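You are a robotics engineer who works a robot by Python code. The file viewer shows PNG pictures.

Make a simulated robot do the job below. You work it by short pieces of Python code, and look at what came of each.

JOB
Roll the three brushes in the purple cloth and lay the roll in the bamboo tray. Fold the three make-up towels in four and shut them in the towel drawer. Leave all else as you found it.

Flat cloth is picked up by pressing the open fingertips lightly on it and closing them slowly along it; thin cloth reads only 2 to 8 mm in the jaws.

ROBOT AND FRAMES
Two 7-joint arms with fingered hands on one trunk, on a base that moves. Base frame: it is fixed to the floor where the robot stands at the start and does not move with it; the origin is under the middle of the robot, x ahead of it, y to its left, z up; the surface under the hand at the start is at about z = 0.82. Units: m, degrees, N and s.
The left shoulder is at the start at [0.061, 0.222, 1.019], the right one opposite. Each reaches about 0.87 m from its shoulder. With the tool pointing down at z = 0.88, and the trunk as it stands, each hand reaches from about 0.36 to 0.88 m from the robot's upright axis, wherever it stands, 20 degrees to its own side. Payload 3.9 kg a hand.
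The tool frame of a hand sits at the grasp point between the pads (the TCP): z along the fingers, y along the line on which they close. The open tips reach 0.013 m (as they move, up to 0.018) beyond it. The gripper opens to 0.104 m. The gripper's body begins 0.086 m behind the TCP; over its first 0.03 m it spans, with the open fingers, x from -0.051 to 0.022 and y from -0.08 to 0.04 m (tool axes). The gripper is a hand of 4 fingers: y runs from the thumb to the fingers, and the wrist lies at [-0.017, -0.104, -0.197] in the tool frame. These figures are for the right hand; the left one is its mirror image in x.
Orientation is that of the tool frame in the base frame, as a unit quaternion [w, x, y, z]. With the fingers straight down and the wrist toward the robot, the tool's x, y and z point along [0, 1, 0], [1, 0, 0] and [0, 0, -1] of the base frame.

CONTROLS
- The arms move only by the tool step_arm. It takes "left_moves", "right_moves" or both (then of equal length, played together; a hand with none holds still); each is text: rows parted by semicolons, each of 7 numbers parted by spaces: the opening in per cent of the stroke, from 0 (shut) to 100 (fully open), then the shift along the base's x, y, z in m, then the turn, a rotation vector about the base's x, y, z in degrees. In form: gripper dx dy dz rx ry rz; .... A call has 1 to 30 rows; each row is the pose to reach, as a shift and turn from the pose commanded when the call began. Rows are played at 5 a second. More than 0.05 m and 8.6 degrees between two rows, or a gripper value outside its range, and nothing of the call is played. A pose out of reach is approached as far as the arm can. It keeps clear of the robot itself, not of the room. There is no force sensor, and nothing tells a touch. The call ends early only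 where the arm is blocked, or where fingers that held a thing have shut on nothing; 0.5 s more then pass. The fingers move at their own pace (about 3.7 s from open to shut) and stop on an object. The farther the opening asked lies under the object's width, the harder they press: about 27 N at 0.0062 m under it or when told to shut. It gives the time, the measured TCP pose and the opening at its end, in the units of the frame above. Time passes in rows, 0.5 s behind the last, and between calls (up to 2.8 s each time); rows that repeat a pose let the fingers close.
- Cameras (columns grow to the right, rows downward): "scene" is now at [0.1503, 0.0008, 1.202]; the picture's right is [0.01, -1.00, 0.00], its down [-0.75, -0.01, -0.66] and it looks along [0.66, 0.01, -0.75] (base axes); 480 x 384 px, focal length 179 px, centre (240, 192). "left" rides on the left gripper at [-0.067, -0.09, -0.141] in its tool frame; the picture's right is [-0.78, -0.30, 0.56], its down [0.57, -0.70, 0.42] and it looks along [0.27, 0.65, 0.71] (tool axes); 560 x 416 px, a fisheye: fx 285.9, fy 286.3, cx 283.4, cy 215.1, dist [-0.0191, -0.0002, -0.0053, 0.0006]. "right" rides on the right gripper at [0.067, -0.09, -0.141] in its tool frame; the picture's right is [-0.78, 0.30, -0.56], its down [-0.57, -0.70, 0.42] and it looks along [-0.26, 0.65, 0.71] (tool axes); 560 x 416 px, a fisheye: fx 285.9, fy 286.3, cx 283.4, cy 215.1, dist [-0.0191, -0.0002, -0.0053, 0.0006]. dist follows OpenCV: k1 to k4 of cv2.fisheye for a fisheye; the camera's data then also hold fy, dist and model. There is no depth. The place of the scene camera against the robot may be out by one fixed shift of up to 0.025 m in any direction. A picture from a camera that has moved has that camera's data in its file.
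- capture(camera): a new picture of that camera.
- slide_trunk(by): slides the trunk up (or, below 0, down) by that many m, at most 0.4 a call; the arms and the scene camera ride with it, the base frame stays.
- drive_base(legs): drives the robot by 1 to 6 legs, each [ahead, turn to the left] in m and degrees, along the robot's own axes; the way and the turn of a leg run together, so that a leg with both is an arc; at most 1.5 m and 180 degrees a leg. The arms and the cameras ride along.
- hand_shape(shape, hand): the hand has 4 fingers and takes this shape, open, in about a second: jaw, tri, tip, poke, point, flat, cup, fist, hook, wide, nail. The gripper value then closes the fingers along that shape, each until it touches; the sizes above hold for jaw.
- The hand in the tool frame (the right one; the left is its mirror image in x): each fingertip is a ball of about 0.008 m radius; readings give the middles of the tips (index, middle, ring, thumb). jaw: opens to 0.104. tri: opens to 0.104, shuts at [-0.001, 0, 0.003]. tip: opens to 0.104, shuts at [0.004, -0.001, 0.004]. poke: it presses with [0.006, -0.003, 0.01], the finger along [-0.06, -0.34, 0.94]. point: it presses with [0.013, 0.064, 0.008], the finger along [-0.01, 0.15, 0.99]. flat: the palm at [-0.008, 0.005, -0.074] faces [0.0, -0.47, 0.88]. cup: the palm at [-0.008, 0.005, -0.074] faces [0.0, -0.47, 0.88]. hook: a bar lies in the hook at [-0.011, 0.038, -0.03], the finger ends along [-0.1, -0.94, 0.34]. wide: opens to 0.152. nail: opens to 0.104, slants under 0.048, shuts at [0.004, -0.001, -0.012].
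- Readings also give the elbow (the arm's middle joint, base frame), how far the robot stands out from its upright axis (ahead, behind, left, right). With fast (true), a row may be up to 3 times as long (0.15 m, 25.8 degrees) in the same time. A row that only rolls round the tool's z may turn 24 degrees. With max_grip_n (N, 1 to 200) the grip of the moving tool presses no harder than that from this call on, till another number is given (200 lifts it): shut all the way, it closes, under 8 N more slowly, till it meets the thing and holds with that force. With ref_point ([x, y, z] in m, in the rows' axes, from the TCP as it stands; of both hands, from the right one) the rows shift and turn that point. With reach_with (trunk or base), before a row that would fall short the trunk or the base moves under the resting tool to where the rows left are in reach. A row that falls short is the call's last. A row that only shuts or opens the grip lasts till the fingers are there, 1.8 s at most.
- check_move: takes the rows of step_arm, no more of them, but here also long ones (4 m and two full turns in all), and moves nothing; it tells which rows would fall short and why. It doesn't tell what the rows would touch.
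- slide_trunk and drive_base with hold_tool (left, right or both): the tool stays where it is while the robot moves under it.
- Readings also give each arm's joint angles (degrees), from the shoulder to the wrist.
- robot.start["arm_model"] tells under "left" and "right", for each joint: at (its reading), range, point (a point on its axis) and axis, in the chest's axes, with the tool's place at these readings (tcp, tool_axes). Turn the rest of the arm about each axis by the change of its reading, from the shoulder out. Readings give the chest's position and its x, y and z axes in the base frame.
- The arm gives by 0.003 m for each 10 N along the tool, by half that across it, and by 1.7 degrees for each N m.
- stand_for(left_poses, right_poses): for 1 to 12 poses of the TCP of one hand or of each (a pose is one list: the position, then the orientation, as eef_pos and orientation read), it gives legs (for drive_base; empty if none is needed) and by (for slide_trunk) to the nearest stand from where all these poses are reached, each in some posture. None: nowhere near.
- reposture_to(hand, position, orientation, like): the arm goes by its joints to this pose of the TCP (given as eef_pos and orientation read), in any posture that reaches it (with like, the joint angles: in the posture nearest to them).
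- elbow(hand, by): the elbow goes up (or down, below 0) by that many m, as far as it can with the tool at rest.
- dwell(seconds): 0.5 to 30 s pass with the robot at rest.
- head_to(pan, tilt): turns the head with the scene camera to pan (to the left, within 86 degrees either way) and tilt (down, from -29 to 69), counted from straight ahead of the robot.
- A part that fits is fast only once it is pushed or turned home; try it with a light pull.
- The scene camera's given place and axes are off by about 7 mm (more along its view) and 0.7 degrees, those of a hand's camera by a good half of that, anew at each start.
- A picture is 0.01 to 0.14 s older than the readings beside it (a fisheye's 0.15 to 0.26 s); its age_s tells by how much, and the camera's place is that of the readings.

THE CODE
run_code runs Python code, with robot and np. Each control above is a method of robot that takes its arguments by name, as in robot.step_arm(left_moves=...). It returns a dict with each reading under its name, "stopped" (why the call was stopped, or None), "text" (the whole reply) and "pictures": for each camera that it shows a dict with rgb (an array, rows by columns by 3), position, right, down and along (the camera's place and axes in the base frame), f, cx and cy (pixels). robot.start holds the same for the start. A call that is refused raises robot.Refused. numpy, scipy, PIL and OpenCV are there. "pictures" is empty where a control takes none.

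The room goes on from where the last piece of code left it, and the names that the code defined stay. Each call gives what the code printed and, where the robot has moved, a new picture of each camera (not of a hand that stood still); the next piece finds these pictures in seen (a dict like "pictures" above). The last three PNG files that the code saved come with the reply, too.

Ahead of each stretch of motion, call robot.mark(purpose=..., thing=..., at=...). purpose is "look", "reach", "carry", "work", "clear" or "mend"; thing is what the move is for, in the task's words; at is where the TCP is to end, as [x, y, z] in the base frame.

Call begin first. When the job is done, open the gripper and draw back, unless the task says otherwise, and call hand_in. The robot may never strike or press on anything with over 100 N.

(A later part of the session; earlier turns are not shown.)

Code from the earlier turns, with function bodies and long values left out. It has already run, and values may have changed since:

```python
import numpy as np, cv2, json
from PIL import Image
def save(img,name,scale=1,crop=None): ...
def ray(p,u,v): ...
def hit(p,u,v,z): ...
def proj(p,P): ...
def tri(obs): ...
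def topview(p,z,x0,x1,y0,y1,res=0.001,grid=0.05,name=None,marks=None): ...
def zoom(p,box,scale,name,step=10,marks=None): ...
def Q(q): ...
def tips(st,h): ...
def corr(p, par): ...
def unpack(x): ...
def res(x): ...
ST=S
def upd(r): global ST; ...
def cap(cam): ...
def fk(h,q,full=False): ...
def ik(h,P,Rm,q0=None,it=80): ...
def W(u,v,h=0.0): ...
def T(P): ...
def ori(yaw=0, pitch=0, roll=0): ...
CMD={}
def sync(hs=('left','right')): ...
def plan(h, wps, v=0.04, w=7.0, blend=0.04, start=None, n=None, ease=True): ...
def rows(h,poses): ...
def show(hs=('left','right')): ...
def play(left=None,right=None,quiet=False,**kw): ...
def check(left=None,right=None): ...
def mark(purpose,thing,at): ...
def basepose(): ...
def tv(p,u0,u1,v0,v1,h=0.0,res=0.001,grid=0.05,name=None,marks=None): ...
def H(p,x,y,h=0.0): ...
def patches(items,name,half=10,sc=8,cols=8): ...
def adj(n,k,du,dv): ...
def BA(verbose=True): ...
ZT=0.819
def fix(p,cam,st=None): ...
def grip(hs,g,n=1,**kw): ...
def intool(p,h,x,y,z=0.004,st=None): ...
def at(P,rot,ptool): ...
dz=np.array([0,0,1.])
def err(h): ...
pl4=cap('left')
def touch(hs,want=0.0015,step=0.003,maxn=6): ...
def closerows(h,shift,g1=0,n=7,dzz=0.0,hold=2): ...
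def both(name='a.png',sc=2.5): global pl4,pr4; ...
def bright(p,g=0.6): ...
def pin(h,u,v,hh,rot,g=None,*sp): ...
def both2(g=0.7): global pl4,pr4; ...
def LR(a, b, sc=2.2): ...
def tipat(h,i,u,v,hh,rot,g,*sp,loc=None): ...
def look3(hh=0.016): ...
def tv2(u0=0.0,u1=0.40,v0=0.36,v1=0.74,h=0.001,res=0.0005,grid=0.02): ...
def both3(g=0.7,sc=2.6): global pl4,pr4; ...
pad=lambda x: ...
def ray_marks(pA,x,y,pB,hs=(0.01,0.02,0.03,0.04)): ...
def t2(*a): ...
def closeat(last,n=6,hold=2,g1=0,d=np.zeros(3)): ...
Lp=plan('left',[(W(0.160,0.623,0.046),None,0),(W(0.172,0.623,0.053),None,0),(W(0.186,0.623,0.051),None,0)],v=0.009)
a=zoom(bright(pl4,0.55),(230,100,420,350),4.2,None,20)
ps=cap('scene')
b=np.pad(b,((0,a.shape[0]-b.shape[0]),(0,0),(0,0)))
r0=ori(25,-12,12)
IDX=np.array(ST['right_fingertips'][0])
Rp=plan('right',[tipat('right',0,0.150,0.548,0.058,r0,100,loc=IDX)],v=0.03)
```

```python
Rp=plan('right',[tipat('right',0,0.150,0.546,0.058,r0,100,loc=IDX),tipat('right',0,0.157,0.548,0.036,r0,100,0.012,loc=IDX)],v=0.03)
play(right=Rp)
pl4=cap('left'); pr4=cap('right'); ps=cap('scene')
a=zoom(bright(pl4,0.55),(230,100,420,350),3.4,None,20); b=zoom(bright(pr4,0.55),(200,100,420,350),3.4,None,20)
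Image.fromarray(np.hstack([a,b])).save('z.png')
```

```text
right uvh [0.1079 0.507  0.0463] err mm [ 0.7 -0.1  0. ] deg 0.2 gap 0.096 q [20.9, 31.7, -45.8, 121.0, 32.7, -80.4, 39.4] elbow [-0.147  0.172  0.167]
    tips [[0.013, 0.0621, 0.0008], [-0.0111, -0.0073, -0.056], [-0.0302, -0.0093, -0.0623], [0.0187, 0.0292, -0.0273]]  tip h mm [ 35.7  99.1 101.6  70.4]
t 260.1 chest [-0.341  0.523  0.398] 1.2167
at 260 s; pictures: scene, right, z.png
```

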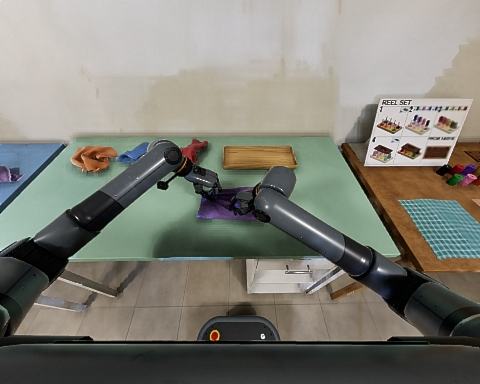

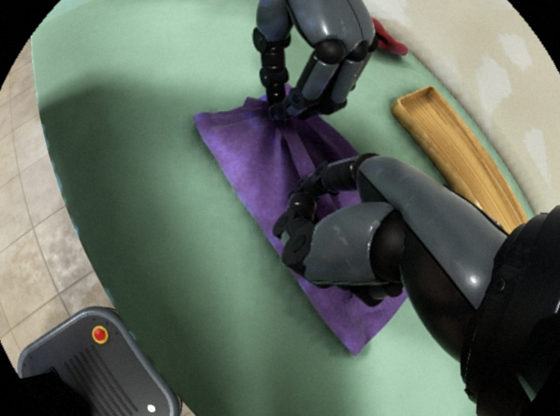

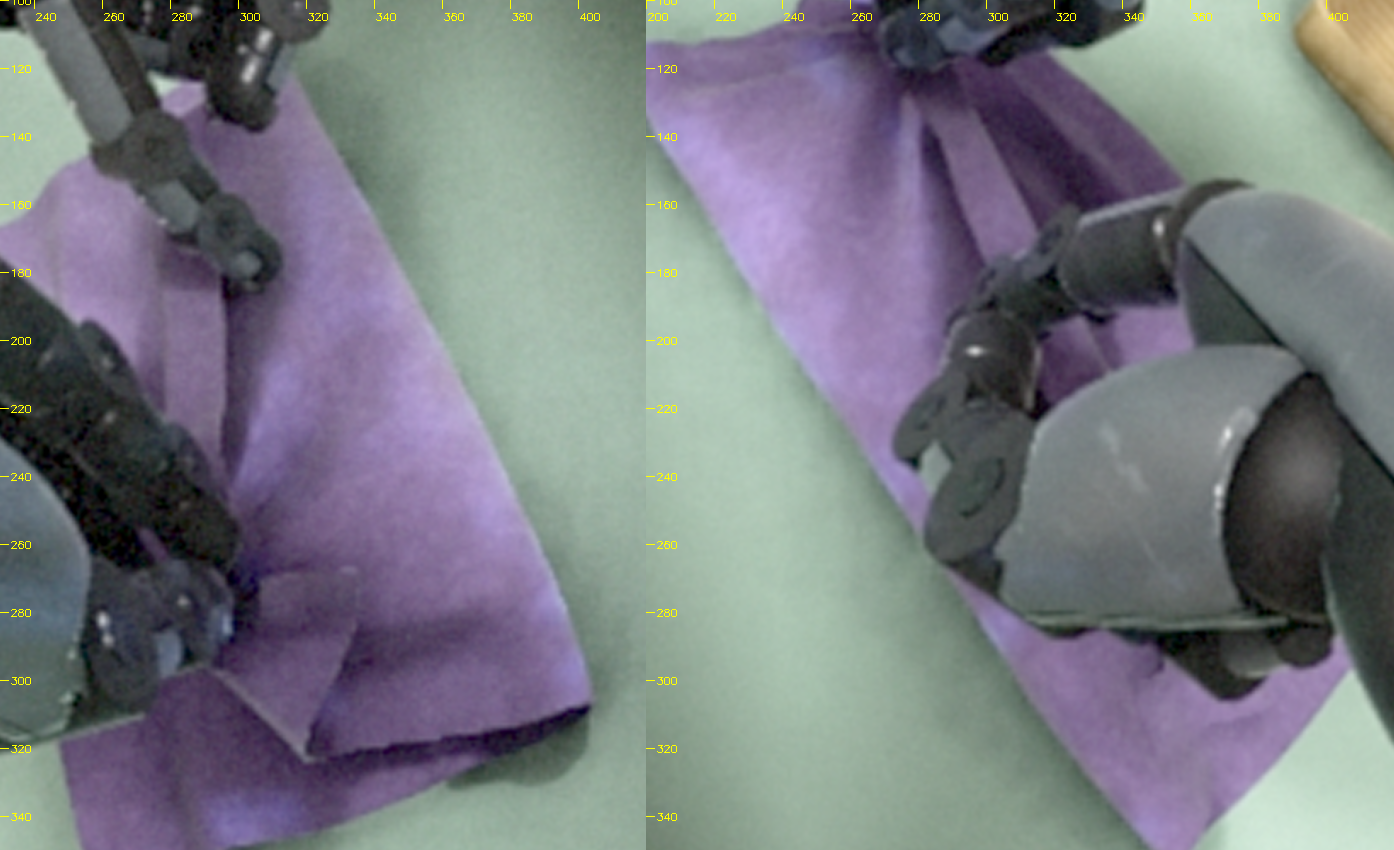

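```python
def line3(pa,a1,a2,pb,b1,b2):
    n=np.cross(hit(pb,*b1,ZT)-pb['position'],hit(pb,*b2,ZT)-pb['position']); out=[]
    for a in (a1,a2):
        d=hit(pa,*a,ZT)-pa['position']; t=n@(np.array(pb['position'])-pa['position'])/(n@d); out.append(T(pa['position']+t*d))
    return np.round(out,4)
print('edge',line3(pl4,(295.5,190),(295,232),pr4,(281,131),(298,177)))
print('fold',line3(pl4,(278.5,185),(278.5,220),pr4,(295,126),(315,168)))
print('tip by readings',T(tips(ST,'right')[0]).round(4),'px in left',proj(pl4,tips(ST,'right')[0]))
print([H(pl4,304,177,h).round(4) for h in (0.025,0.03,0.035)])
```

```text
edge [[ 0.1766  0.503  -0.0111]
 [ 0.1981  0.54   -0.0222]]
fold [[-0.3793  2.1717  1.4829]
 [-0.4198  1.8037  1.3795]]
tip by readings [0.1564 0.5466 0.0357] px in left [299.7606 182.276 ]
[array([0.1538, 0.5331, 0.025 ]), array([0.1526, 0.5384, 0.03  ]), array([0.1514, 0.5437, 0.035 ])]
at 260 s; pictures: none, as the robot has not moved
```

```python
IDX=np.array(ST['right_fingertips'][0])
mark('mend','turned-back edge of the purple cloth',W(0.14,0.50,0.045))
Lp=plan('left',[(W(0.178,0.625,0.059),None,0)],v=0.006,n=4)
Rp=plan('right',[tipat('right',0,0.158,0.553,0.034,r0,100,loc=IDX)],n=4)
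Rp+=plan('right',[tipat('right',0,0.172,0.553,0.0335,r0,100,loc=IDX),tipat('right',0,0.186,0.548,0.033,r0,100,loc=IDX)],v=0.008,start=Rp[-1])
play(left=Lp,right=Rp)
def look2(g=0.55,bl=(230,100,420,350),br=(200,100,420,350),sc=3.4):
    global pl4,pr4
    pl4=cap('left'); pr4=cap('right')
    a=zoom(bright(pl4,g),bl,sc,None,20); b=zoom(bright(pr4,g),br,sc,None,20)
    hh=max(a.shape[0],b.shape[0]); pad=lambda x:np.pad(x,((0,hh-x.shape[0]),(0,0),(0,0)))
    Image.fromarray(np.hstack([pad(a),pad(b)])).save('z.png')
look2()
```

```text
left uvh [0.1783 0.6243 0.0593] err mm [ 0.3 -0.7  0.3] deg 0.2 gap 0.0042 q [27.9, 43.5, -31.6, 106.9, 79.0, -74.9, -43.9] elbow [-0.108  0.918  0.221]
    tips [[-0.0072, 0.0076, 0.0023], [0.0111, 0.0074, 0.0013], [0.0311, 0.0037, 0.001], [-0.0001, -0.0035, 0.0003]]  tip h mm [57.1 58.2 58.5 58.9]
right uvh [0.1377 0.5086 0.0441] err mm [0.1 0.3 0.4] deg 0.2 gap 0.096 q [24.4, 30.0, -44.8, 115.1, 35.1, -79.0, 37.2] elbow [-0.13   0.181  0.172]
    tips [[0.013, 0.0621, 0.0008], [-0.0111, -0.0073, -0.056], [-0.0302, -0.0093, -0.0623], [0.0187, 0.0292, -0.0273]]  tip h mm [33.5 96.9 99.3 68.2]
t 262.5 chest [-0.341  0.523  0.398] 1.2167
at 263 s; pictures: scene, right, left, z.png
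```

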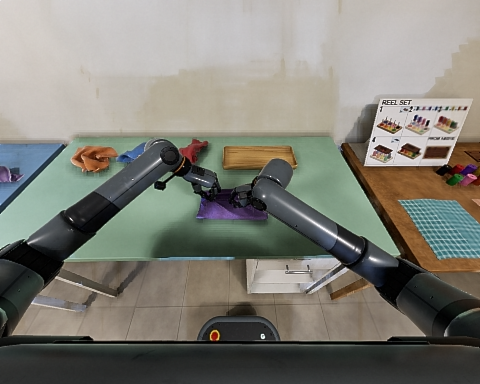

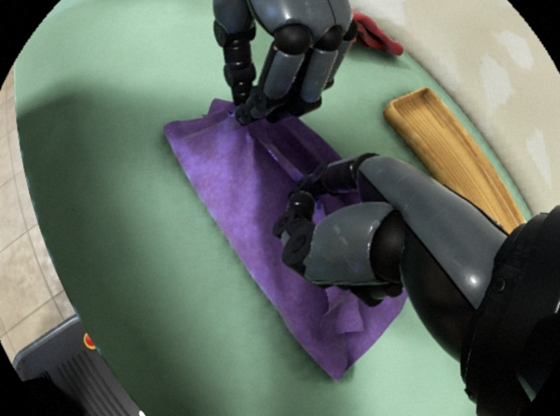

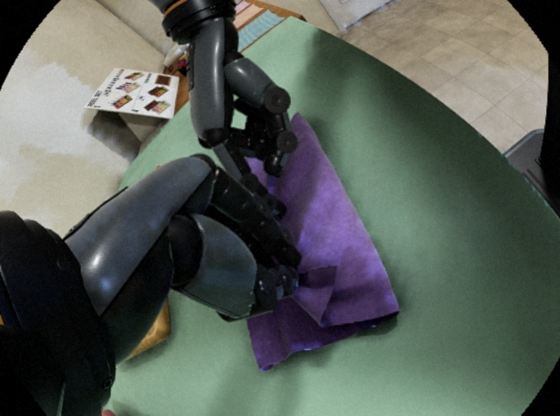

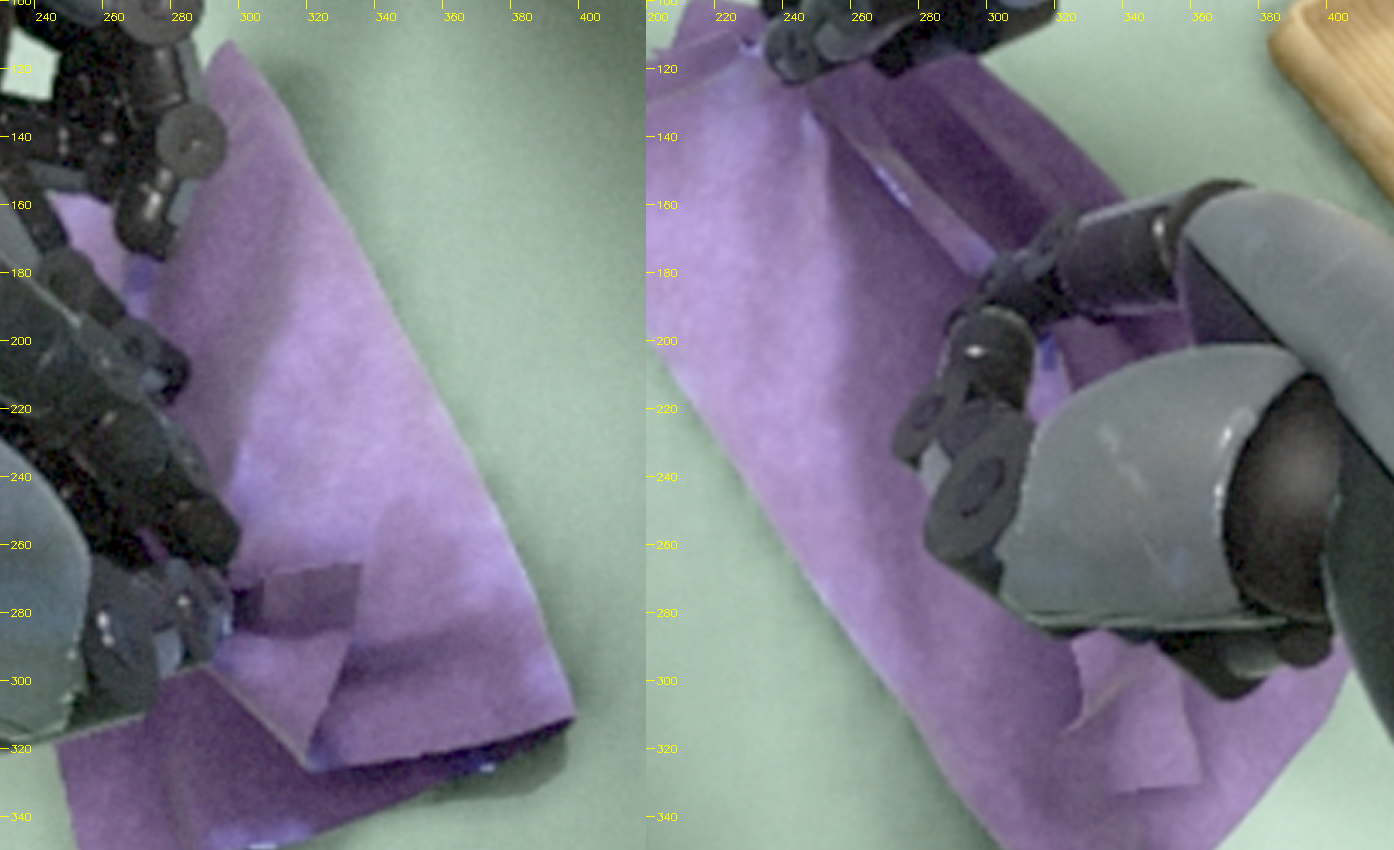

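```python
Rp=plan('right',[tipat('right',0,0.192,0.52,0.030,r0,100,loc=IDX),tipat('right',0,0.193,0.47,0.026,r0,100,loc=IDX),tipat('right',0,0.195,0.425,0.024,r0,100,loc=IDX),tipat('right',0,0.205,0.40,0.045,r0,100,loc=IDX)],v=0.013)
Lp=plan('left',[(W(0.180,0.625,0.057),None,0,0.0004),(W(0.190,0.624,0.043),None,0,0.005),(W(0.194,0.622,0.027),None,0,0.005)],n=len(Rp))
play(left=Lp,right=Rp)
look2(br=(80,60,330,330),sc=3.2); tv2(0.09,0.31,0.39,0.69,h=0.015,res=0.0004,grid=0.02)
```

```text
left uvh [0.1948 0.6216 0.0267] err mm [ 0.8 -0.4 -0.3] deg 0.1 gap 0.0042 q [29.2, 40.4, -34.0, 99.6, 77.9, -72.7, -48.2] elbow [-0.1    0.903  0.214]
    tips [[-0.0072, 0.0076, 0.0023], [0.0111, 0.0074, 0.0013], [0.0311, 0.0037, 0.001], [-0.0001, -0.0035, 0.0003]]  tip h mm [24.5 25.5 25.8 26.3]
right uvh [0.1573 0.3604 0.056 ] err mm [0.6 0.1 0.3] deg 0.2 gap 0.096 q [16.3, 46.1, -28.1, 118.1, 52.2, -75.5, 22.0] elbow [-0.174  0.105  0.205]
    tips [[0.013, 0.0621, 0.0008], [-0.0111, -0.0073, -0.056], [-0.0302, -0.0093, -0.0623], [0.0187, 0.0292, -0.0273]]  tip h mm [ 45.4 108.8 111.3  80.1]
t 265.6 chest [-0.341  0.523  0.398] 1.2167
at 266 s; pictures: scene, right, left, z.png, t0.png
```

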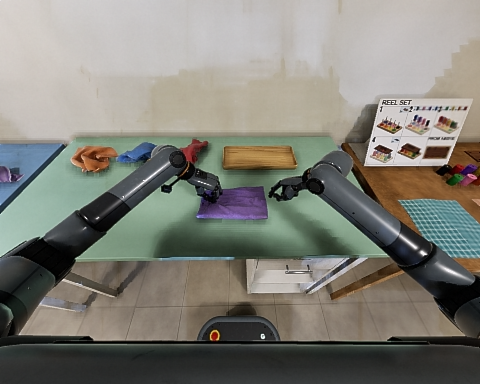

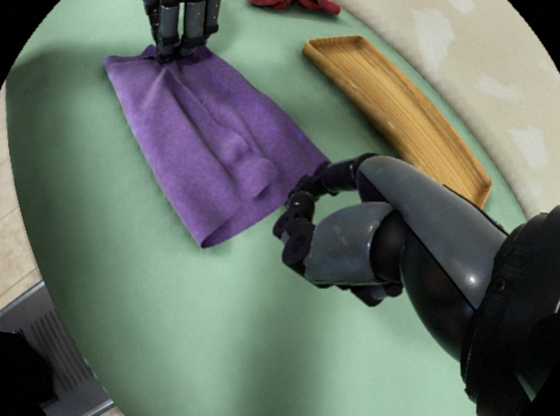

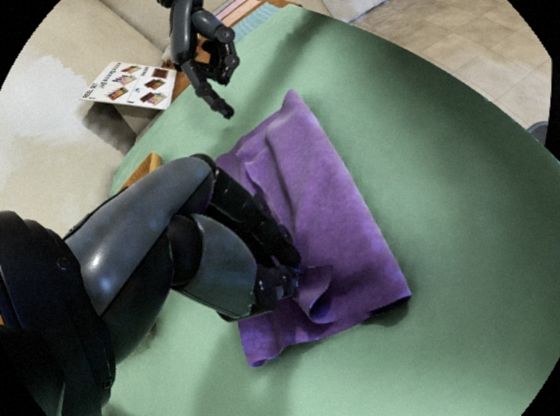

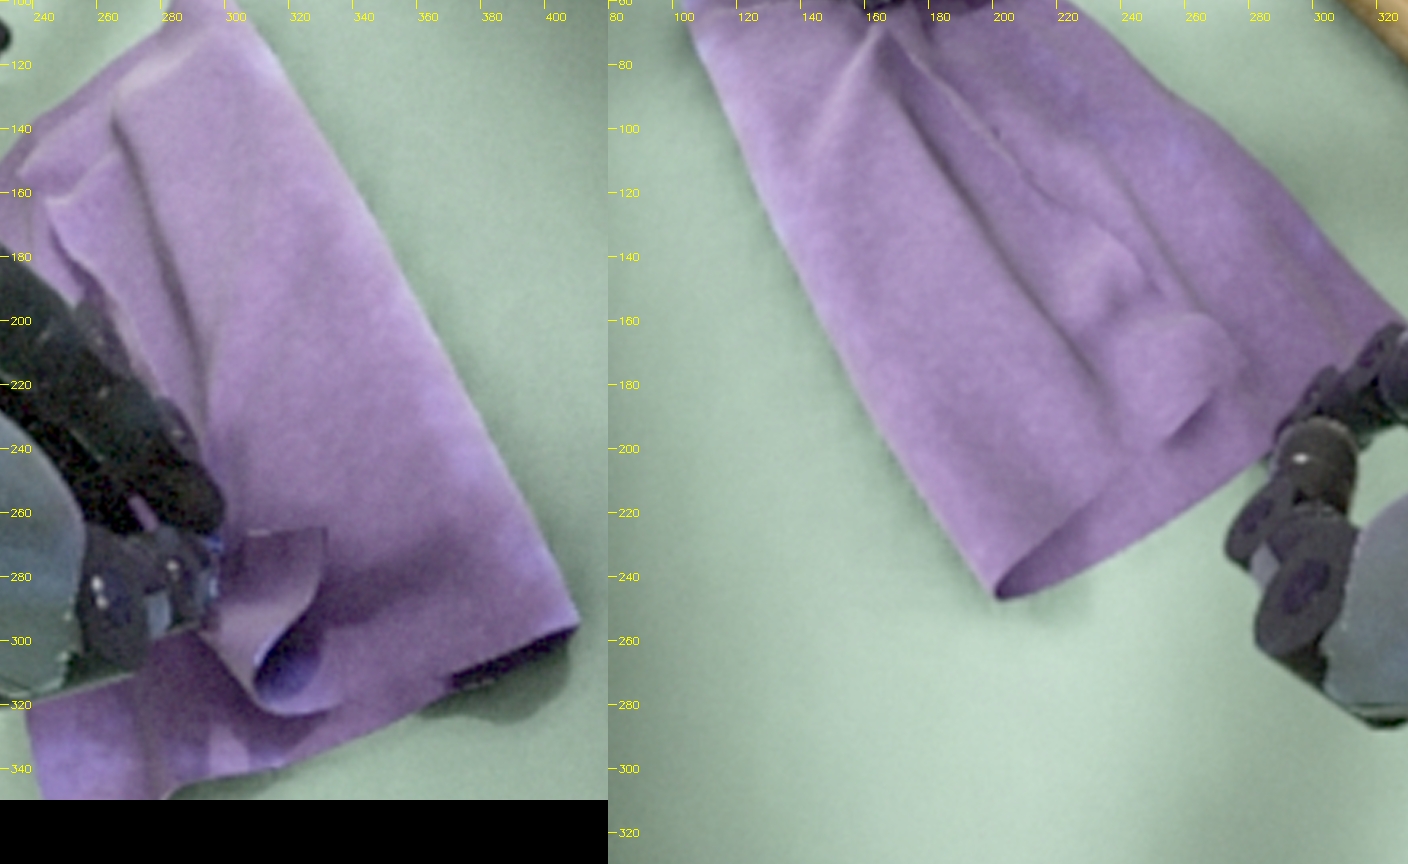

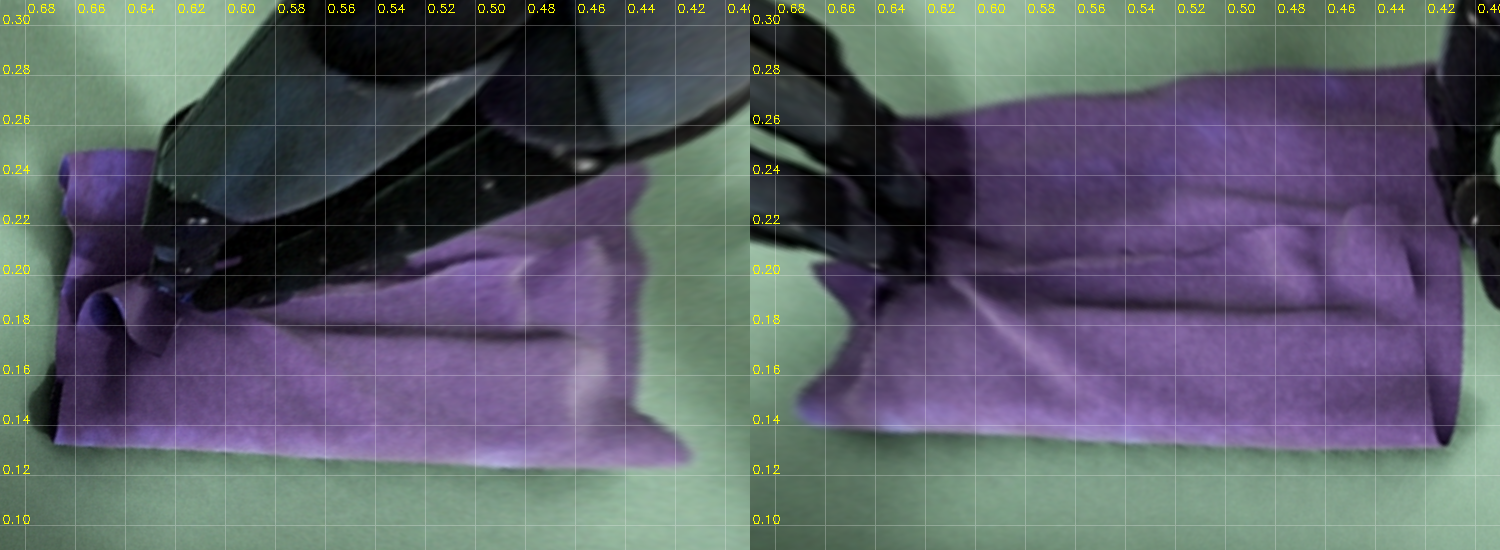

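```python
mark('reach','far edge of the purple cloth',W(0.25,0.645,0.05))
pL,rL,_=CMD['left']
Lp=[(pL,rL,8),(pL,rL,18),(pL+0.003*dz,rL,26)]
Lp+=plan('left',[(W(0.20,0.625,0.06),None,28,0.015)],start=Lp[-1])
Rp=plan('right',[(W(0.20,0.37,0.085),ori(50,-3,3),100)],n=len(Lp))
play(left=Lp,right=Rp,quiet=True)
upd(robot.hand_shape(shape='jaw',hand='right')); CMD['right']=(CMD['right'][0],CMD['right'][1],100)
Lp=plan('left',[(W(0.25,0.648,0.052),ori(-8,0.5),28)])
Rp=plan('right',[(W(0.287,0.457,0.055),ori(88,1.2),46)],n=len(Lp))
play(left=Lp,right=Rp)
look2(bl=(230,130,520,400),br=(150,130,400,400),sc=2.9); tv2(0.10,0.33,0.39,0.69,h=0.004,res=0.0004,grid=0.02)
```

```text
left uvh [0.25   0.6476 0.0518] err mm [ 0.  -0.4 -0.2] deg 0.3 gap 0.0271 q [20.0, 29.0, -33.5, 107.0, 13.6, -74.5, 37.6] elbow [-0.138  0.861  0.163]
    tips [[-0.0092, 0.0218, 0.004], [0.0109, 0.0217, 0.0041], [0.0306, 0.0221, 0.0004], [0.0001, -0.0235, 0.0024]]  tip h mm [47.9 48.  51.8 49.2]
right uvh [0.2875 0.4576 0.0552] err mm [0.5 0.6 0.2] deg 0.1 gap 0.0458 q [49.7, 27.8, -37.9, 71.4, 81.6, -74.8, -55.3] elbow [-0.026  0.214  0.254]
    tips [[0.0104, 0.0291, 0.0042], [-0.01, 0.0323, 0.0043], [-0.0323, 0.0327, 0.001], [0.0, -0.0297, 0.0028]]  tip h mm [51.6 51.5 54.8 51.8]
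t 272.0 chest [-0.341  0.524  0.398] 1.2167
at 272 s; pictures: scene, right, left, z.png, t0.png
```

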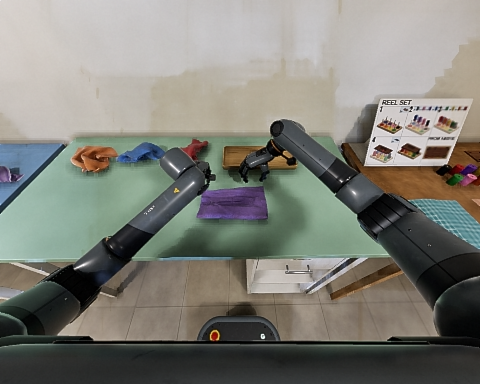

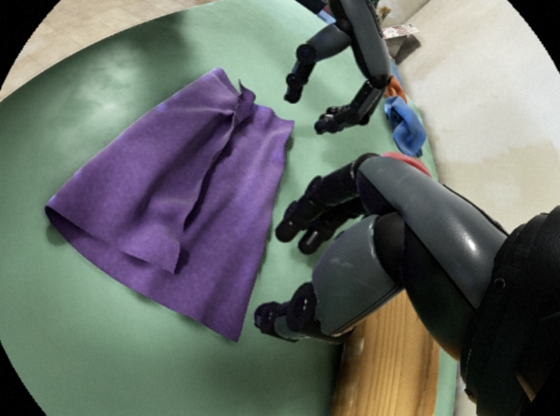

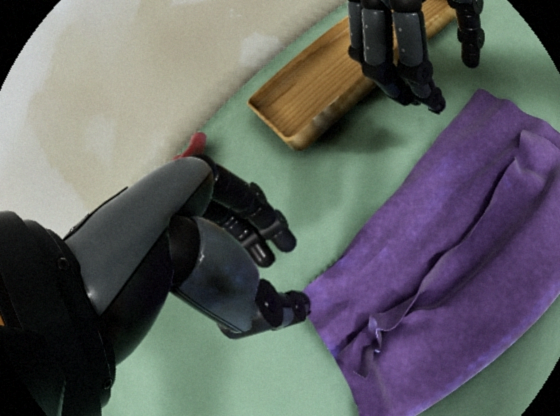

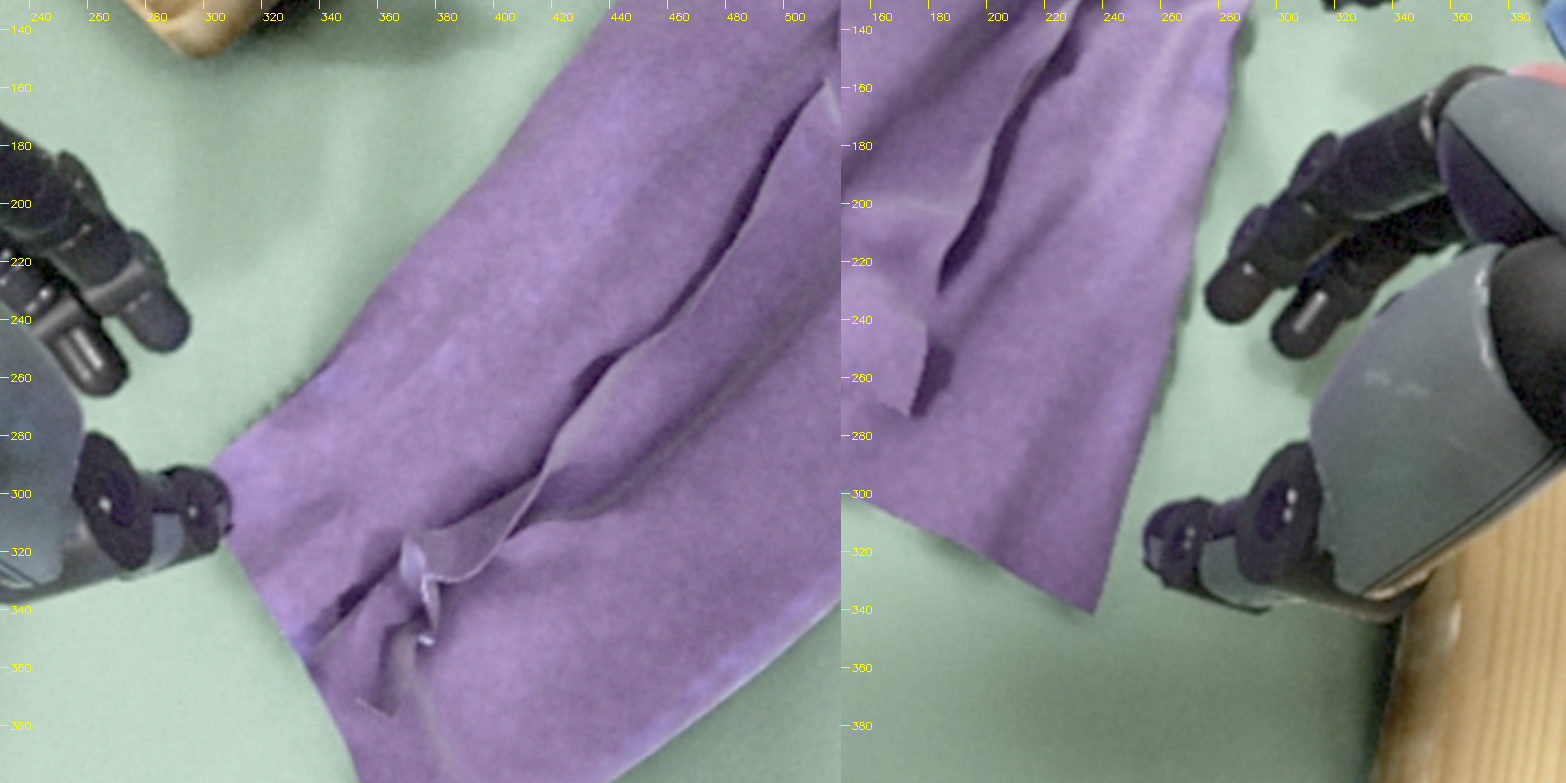

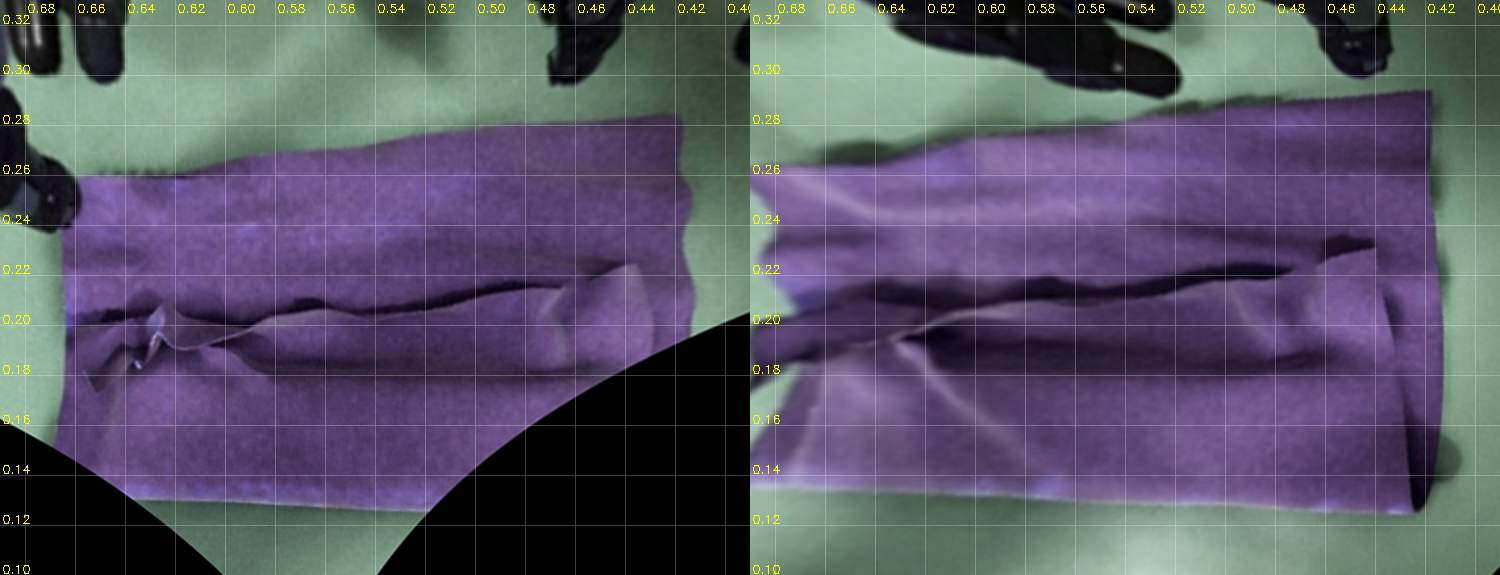

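```python
Lp=plan('left',[(W(0.252,0.645,0.028),ori(-8,0),28,0.012),(W(0.252,0.645,0.0158),None,28,0.008)])
Rp=plan('right',[(W(0.280,0.459,0.032),None,46,0.012),(W(0.280,0.459,0.017),None,46,0.008)],n=len(Lp))
play(left=Lp,right=Rp)
touch(['right'],want=0.0024,step=0.003,maxn=3); show()
look2(bl=(200,170,400,380),br=(170,170,370,380),sc=3.8)
```

```text
left uvh [0.2521 0.6446 0.016 ] err mm [ 0.1 -0.4  0.2] deg 0.3 gap 0.0271 q [19.1, 27.6, -35.3, 102.0, 11.8, -69.7, 37.9] elbow [-0.142  0.855  0.158]
    tips [[-0.0092, 0.0218, 0.004], [0.0109, 0.0217, 0.0041], [0.0306, 0.0221, 0.0004], [0.0001, -0.0235, 0.0024]]  tip h mm [12.  12.  15.8 13.6]
right uvh [0.2799 0.4593 0.0196] err mm [-0.1  0.3  2.6] deg 0.1 gap 0.0475 q [47.3, 26.3, -39.1, 69.5, 80.2, -71.9, -57.6] elbow [-0.033  0.219  0.242]
    tips [[0.0108, 0.0311, 0.0039], [-0.01, 0.0323, 0.0043], [-0.0323, 0.0327, 0.001], [0.0002, -0.0332, 0.003]]  tip h mm [16.3 15.9 19.3 15.9]
t 273.4 chest [-0.342  0.524  0.398] 1.217
left uvh [0.2521 0.6446 0.016 ] err mm [ 0.1 -0.4  0.2] deg 0.3 gap 0.0271 q [19.1, 27.6, -35.3, 102.0, 11.8, -69.7, 37.9] elbow [-0.142  0.855  0.158]
    tips [[-0.0092, 0.0218, 0.004], [0.0109, 0.0217, 0.0041], [0.0306, 0.0221, 0.0004], [0.0001, -0.0235, 0.0024]]  tip h mm [12.  12.  15.8 13.6]
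right uvh [0.2799 0.4593 0.0196] err mm [-0.1  0.3  2.6] deg 0.1 gap 0.0475 q [47.3, 26.3, -39.1, 69.5, 80.2, -71.9, -57.6] elbow [-0.033  0.219  0.242]
    tips [[0.0108, 0.0311, 0.0039], [-0.01, 0.0323, 0.0043], [-0.0323, 0.0327, 0.001], [0.0002, -0.0332, 0.003]]  tip h mm [16.3 15.9 19.3 15.9]
t 273.4 chest [-0.342  0.524  0.398] 1.217
at 273 s; pictures: scene, right, left, z.png
```

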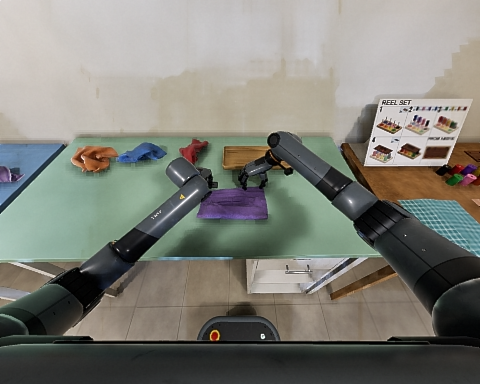

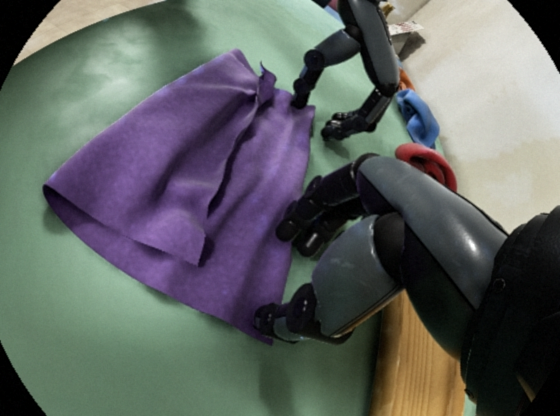

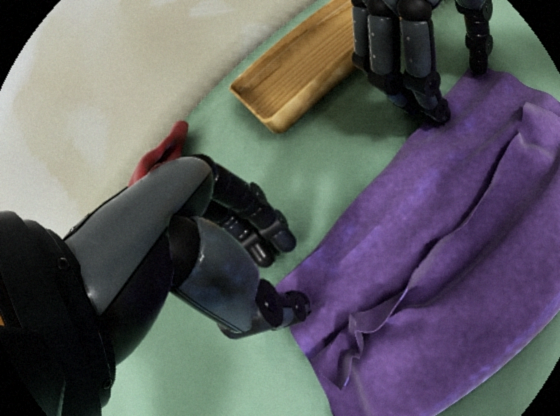

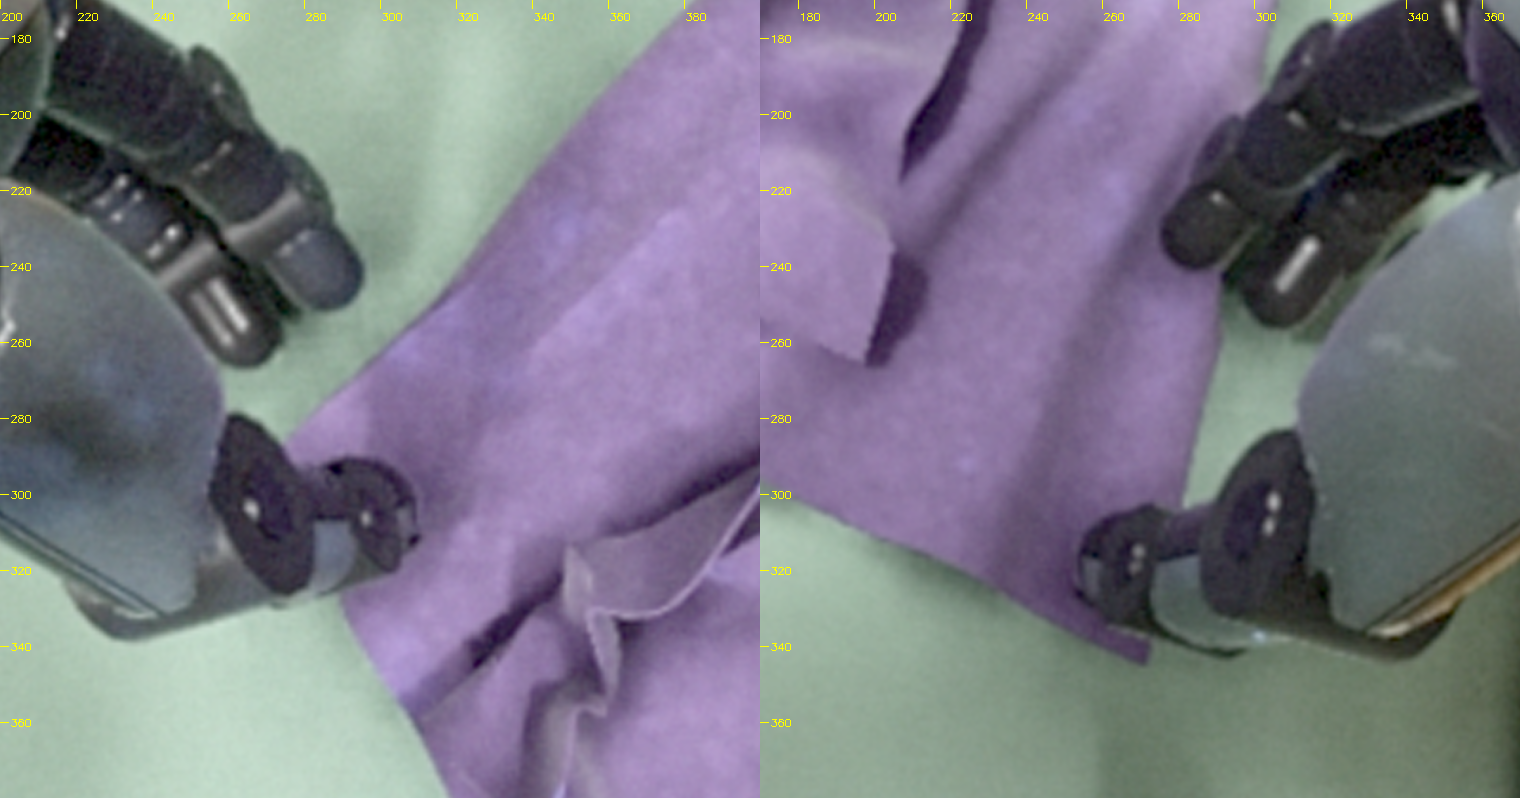

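```python
Rp=closerows('right',0.021,n=11,hold=2)
Lp=[CMD['left']]*3+closerows('left',-0.002,n=8,hold=2)
play(left=Lp,right=Rp,max_grip_n=20)
look2(bl=(200,170,400,380),br=(170,170,370,380),sc=3.8)
```

```text
left uvh [0.2504 0.6454 0.016 ] err mm [0.4 0.1 0.2] deg 0.3 gap 0.0023 q [18.7, 27.8, -35.2, 102.5, 11.7, -69.9, 37.9] elbow [-0.144  0.856  0.157]
    tips [[-0.0069, 0.0085, 0.0033], [0.0104, 0.0068, 0.0019], [0.0298, 0.0036, 0.0013], [-0.0004, -0.0052, 0.0016]]  tip h mm [12.7 14.2 14.8 14.4]
right uvh [0.2808 0.4794 0.0177] err mm [ 0.1 -0.5  0.7] deg 0.1 gap 0.0082 q [48.3, 24.0, -40.0, 68.1, 79.2, -71.0, -56.5] elbow [-0.029  0.231  0.241]
    tips [[0.0081, 0.0098, 0.0032], [-0.0114, 0.0099, 0.0014], [-0.0299, 0.008, 0.0006], [0.0001, -0.0024, -0.0012]]  tip h mm [14.7 16.5 17.2 18.9]
t 276.5 chest [-0.341  0.523  0.398] 1.2168
at 277 s; pictures: scene, right, left, z.png
```

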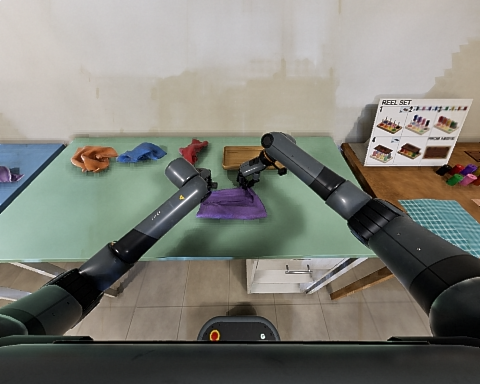

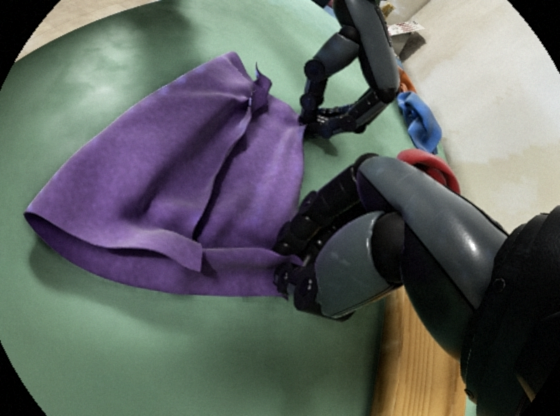

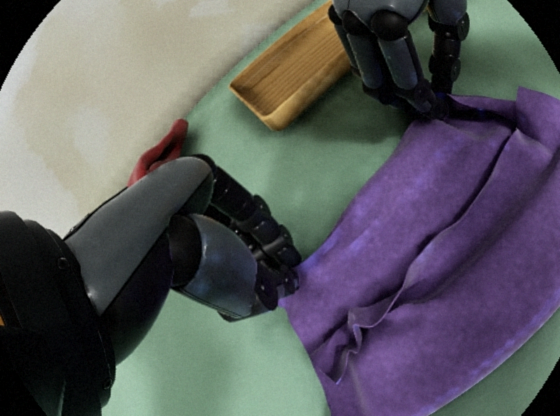

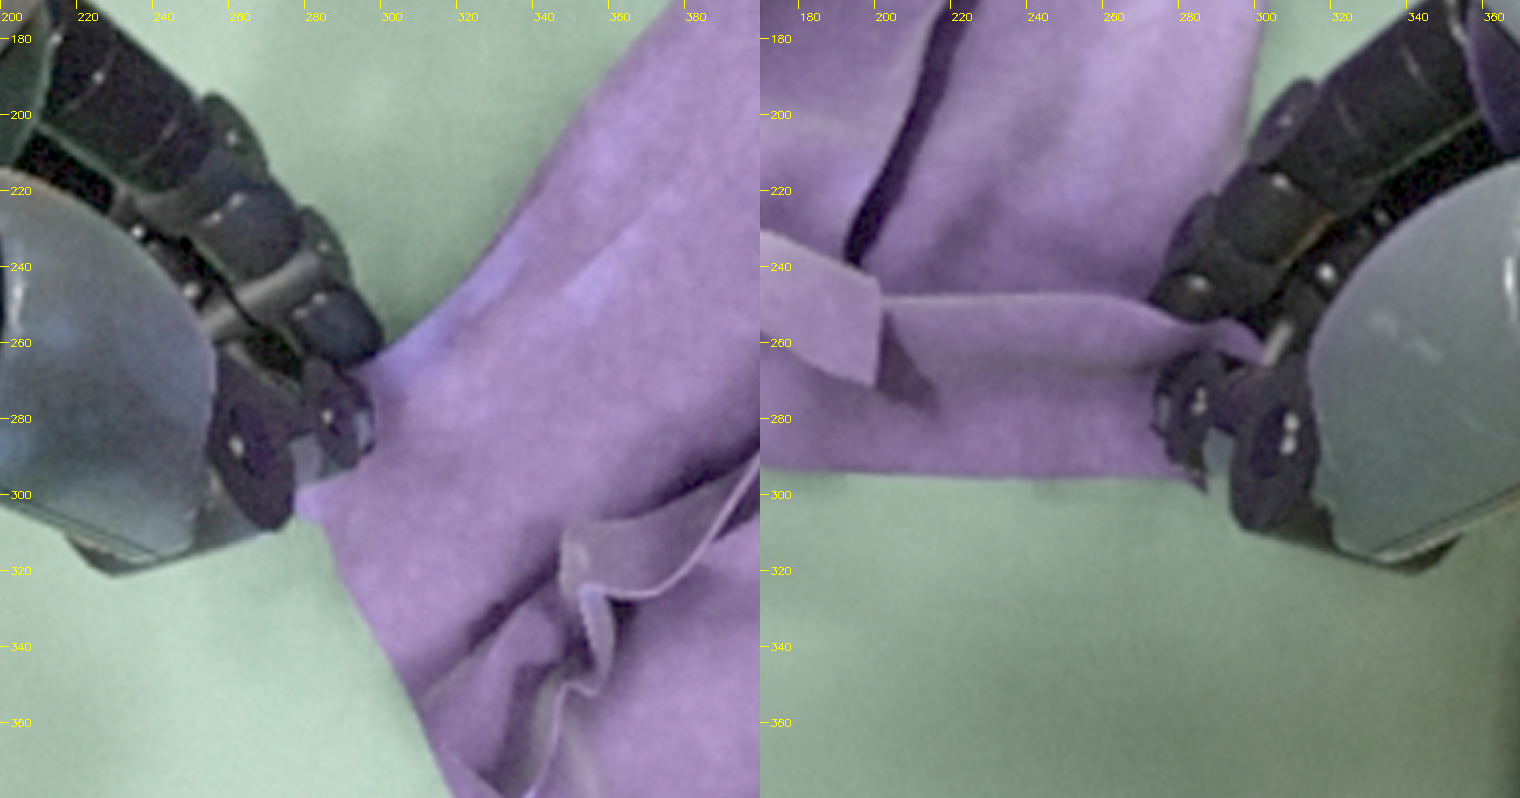

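```python
mark('work','far flap of the purple cloth over the brushes',W(0.118,0.645,0.042))
pl_=[(0.243,0.028),(0.22,0.057),(0.188,0.071),(0.155,0.066),(0.131,0.049),(0.119,0.031)]
pr_=[(0.273,0.033,0.4,0),(0.242,0.073,0.9,-4),(0.197,0.096,1,-11),(0.152,0.089,1,-18),(0.116,0.061,1,-23),(0.100,0.031,1,-25)]
Lp=plan('left',[(W(u,0.645,h+0.012),ori(-8,4*i),0) for i,(u,h) in enumerate(pl_)],v=0.013)
Rp=plan('right',[(W(u,0.480-0.013*k,h+0.0175),ori(88,1.2,ro),0) for u,h,k,ro in pr_],v=0.018,n=len(Lp))
r=check(left=Lp,right=Rp)
if 'every row' in r['text']:
    play(left=Lp,right=Rp)
    both2(0.6); tv2(0.04,0.27,0.39,0.69,h=0.02,res=0.0004,grid=0.02)
```

```text
check: every row is in reach
left fingertips at the last pose, as now bent (base frame): [[0.613, 0.432, 0.861], [0.617, 0.45, 0.862], [0.621, 0.469, 0.863], [0.603, 0.443, 0.859]]
right fingertips at the last pose, as now bent (base frame): [[0.555, 0.28, 0.862], [0.572, 0.277, 0.871], [0.587, 0.27, 0.881], [0.558, 0.267, 0.869]]
left uvh [0.1189 0.6449 0.0429] err mm [-0.1 -0.1 -0.1] deg 0.4 gap 0.0 q [-13.9, 33.9, -39.3, 128.4, -24.9, -52.8, 51.2] elbow [-0.316  0.891  0.151]
    tips [[-0.0066, 0.0071, 0.0035], [0.0109, 0.0061, 0.0033], [0.0296, 0.0012, 0.0009], [-0.0004, -0.0052, 0.0016]]  tip h mm [42.  41.9 42.6 39.6]
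right uvh [0.1    0.4673 0.0483] err mm [-0.   0.3 -0.2] deg 0.2 gap 0.0065 q [10.0, 46.4, -43.4, 132.5, 39.4, -56.0, -35.8] elbow [-0.207  0.105  0.191]
    tips [[0.0081, 0.0098, 0.0032], [-0.0105, 0.0094, 0.0023], [-0.0305, 0.0062, -0.0002], [0.0001, -0.0024, -0.0012]]  tip h mm [42.2 50.8 61.4 49.3]
t 280.4 chest [-0.341  0.523  0.398] 1.2169
at 282 s; pictures: scene, right, left, a.png, t0.png
```

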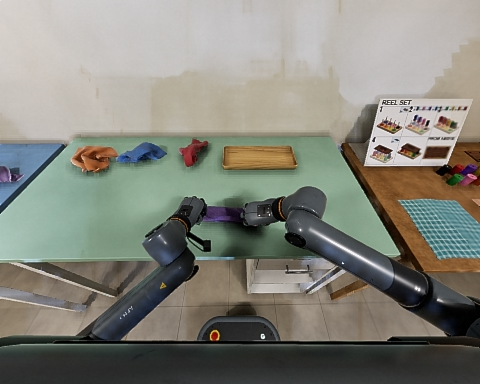

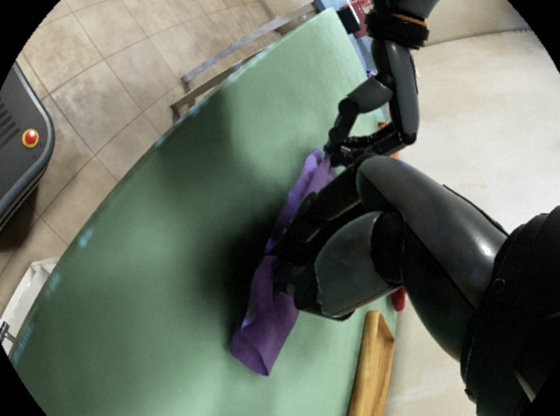

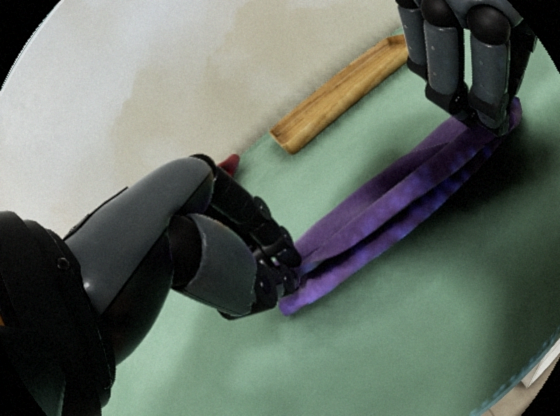

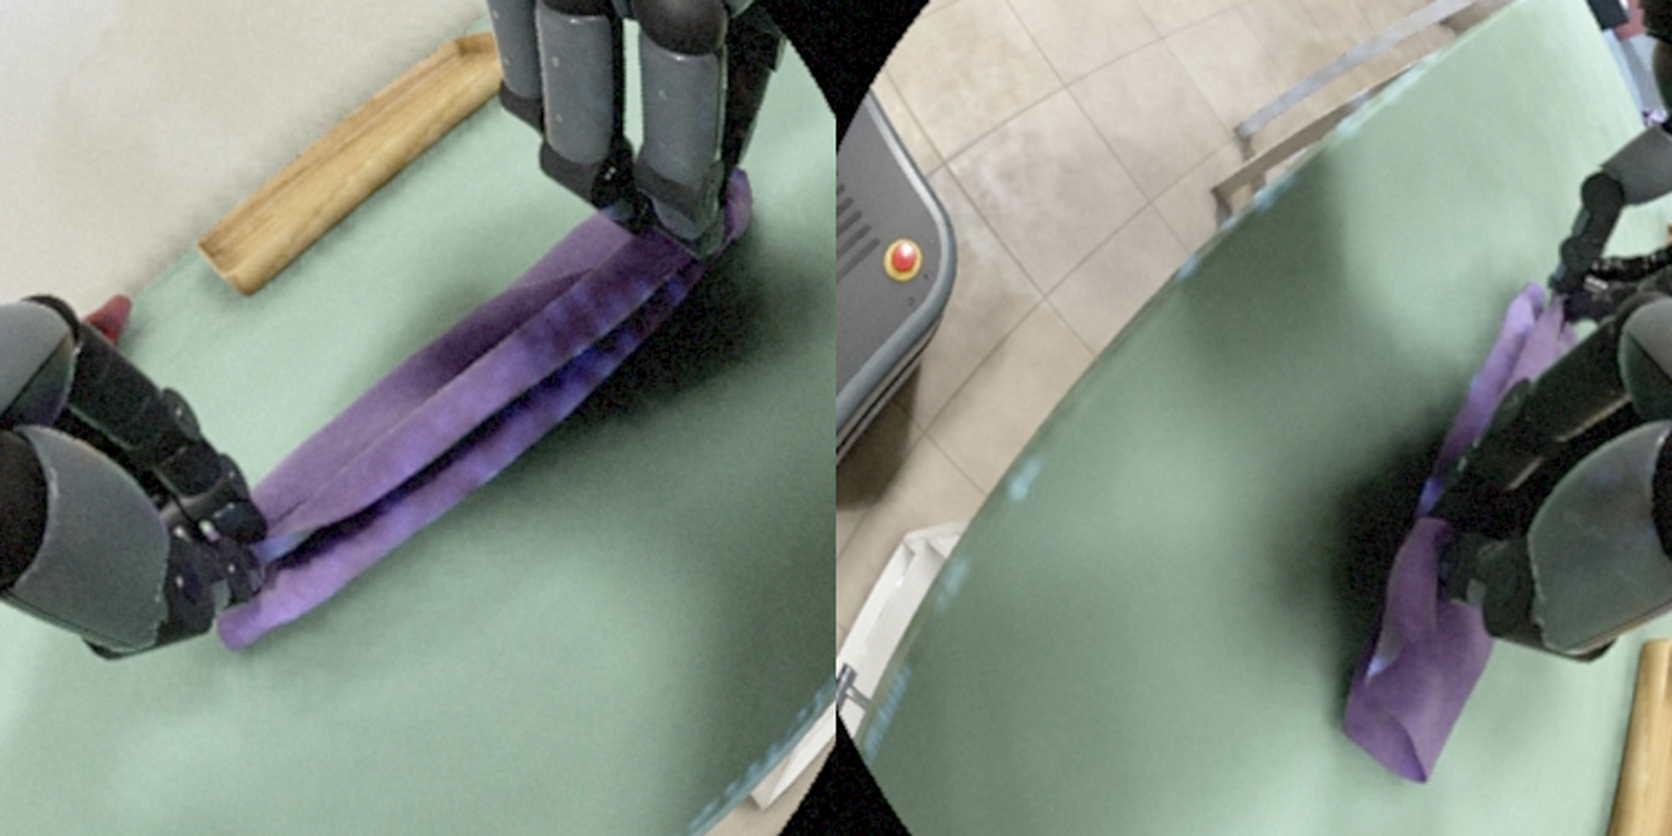

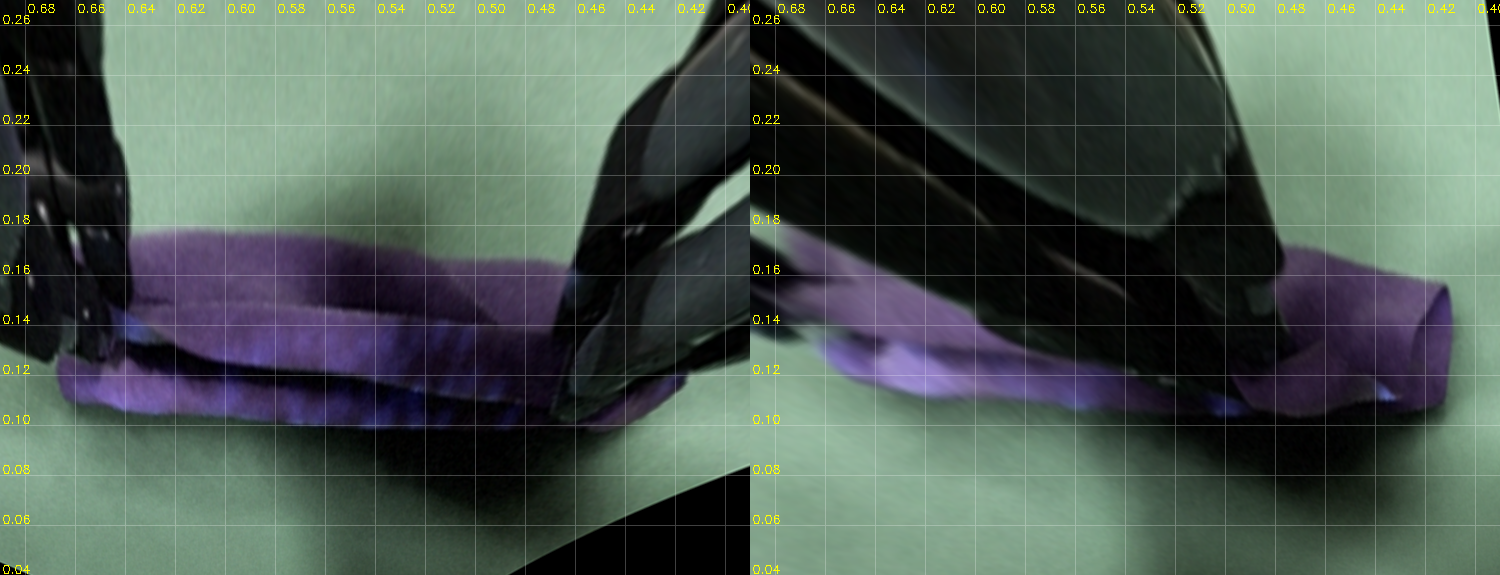

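```python
look2(0.45,bl=(260,200,420,330),br=(205,240,325,390),sc=5.5)
ps=cap('scene'); zoom(bright(ps,0.6),(180,190,280,240),12,'z3.png',10)
```

```text
at 287 s; pictures: z.png, z3.png
```

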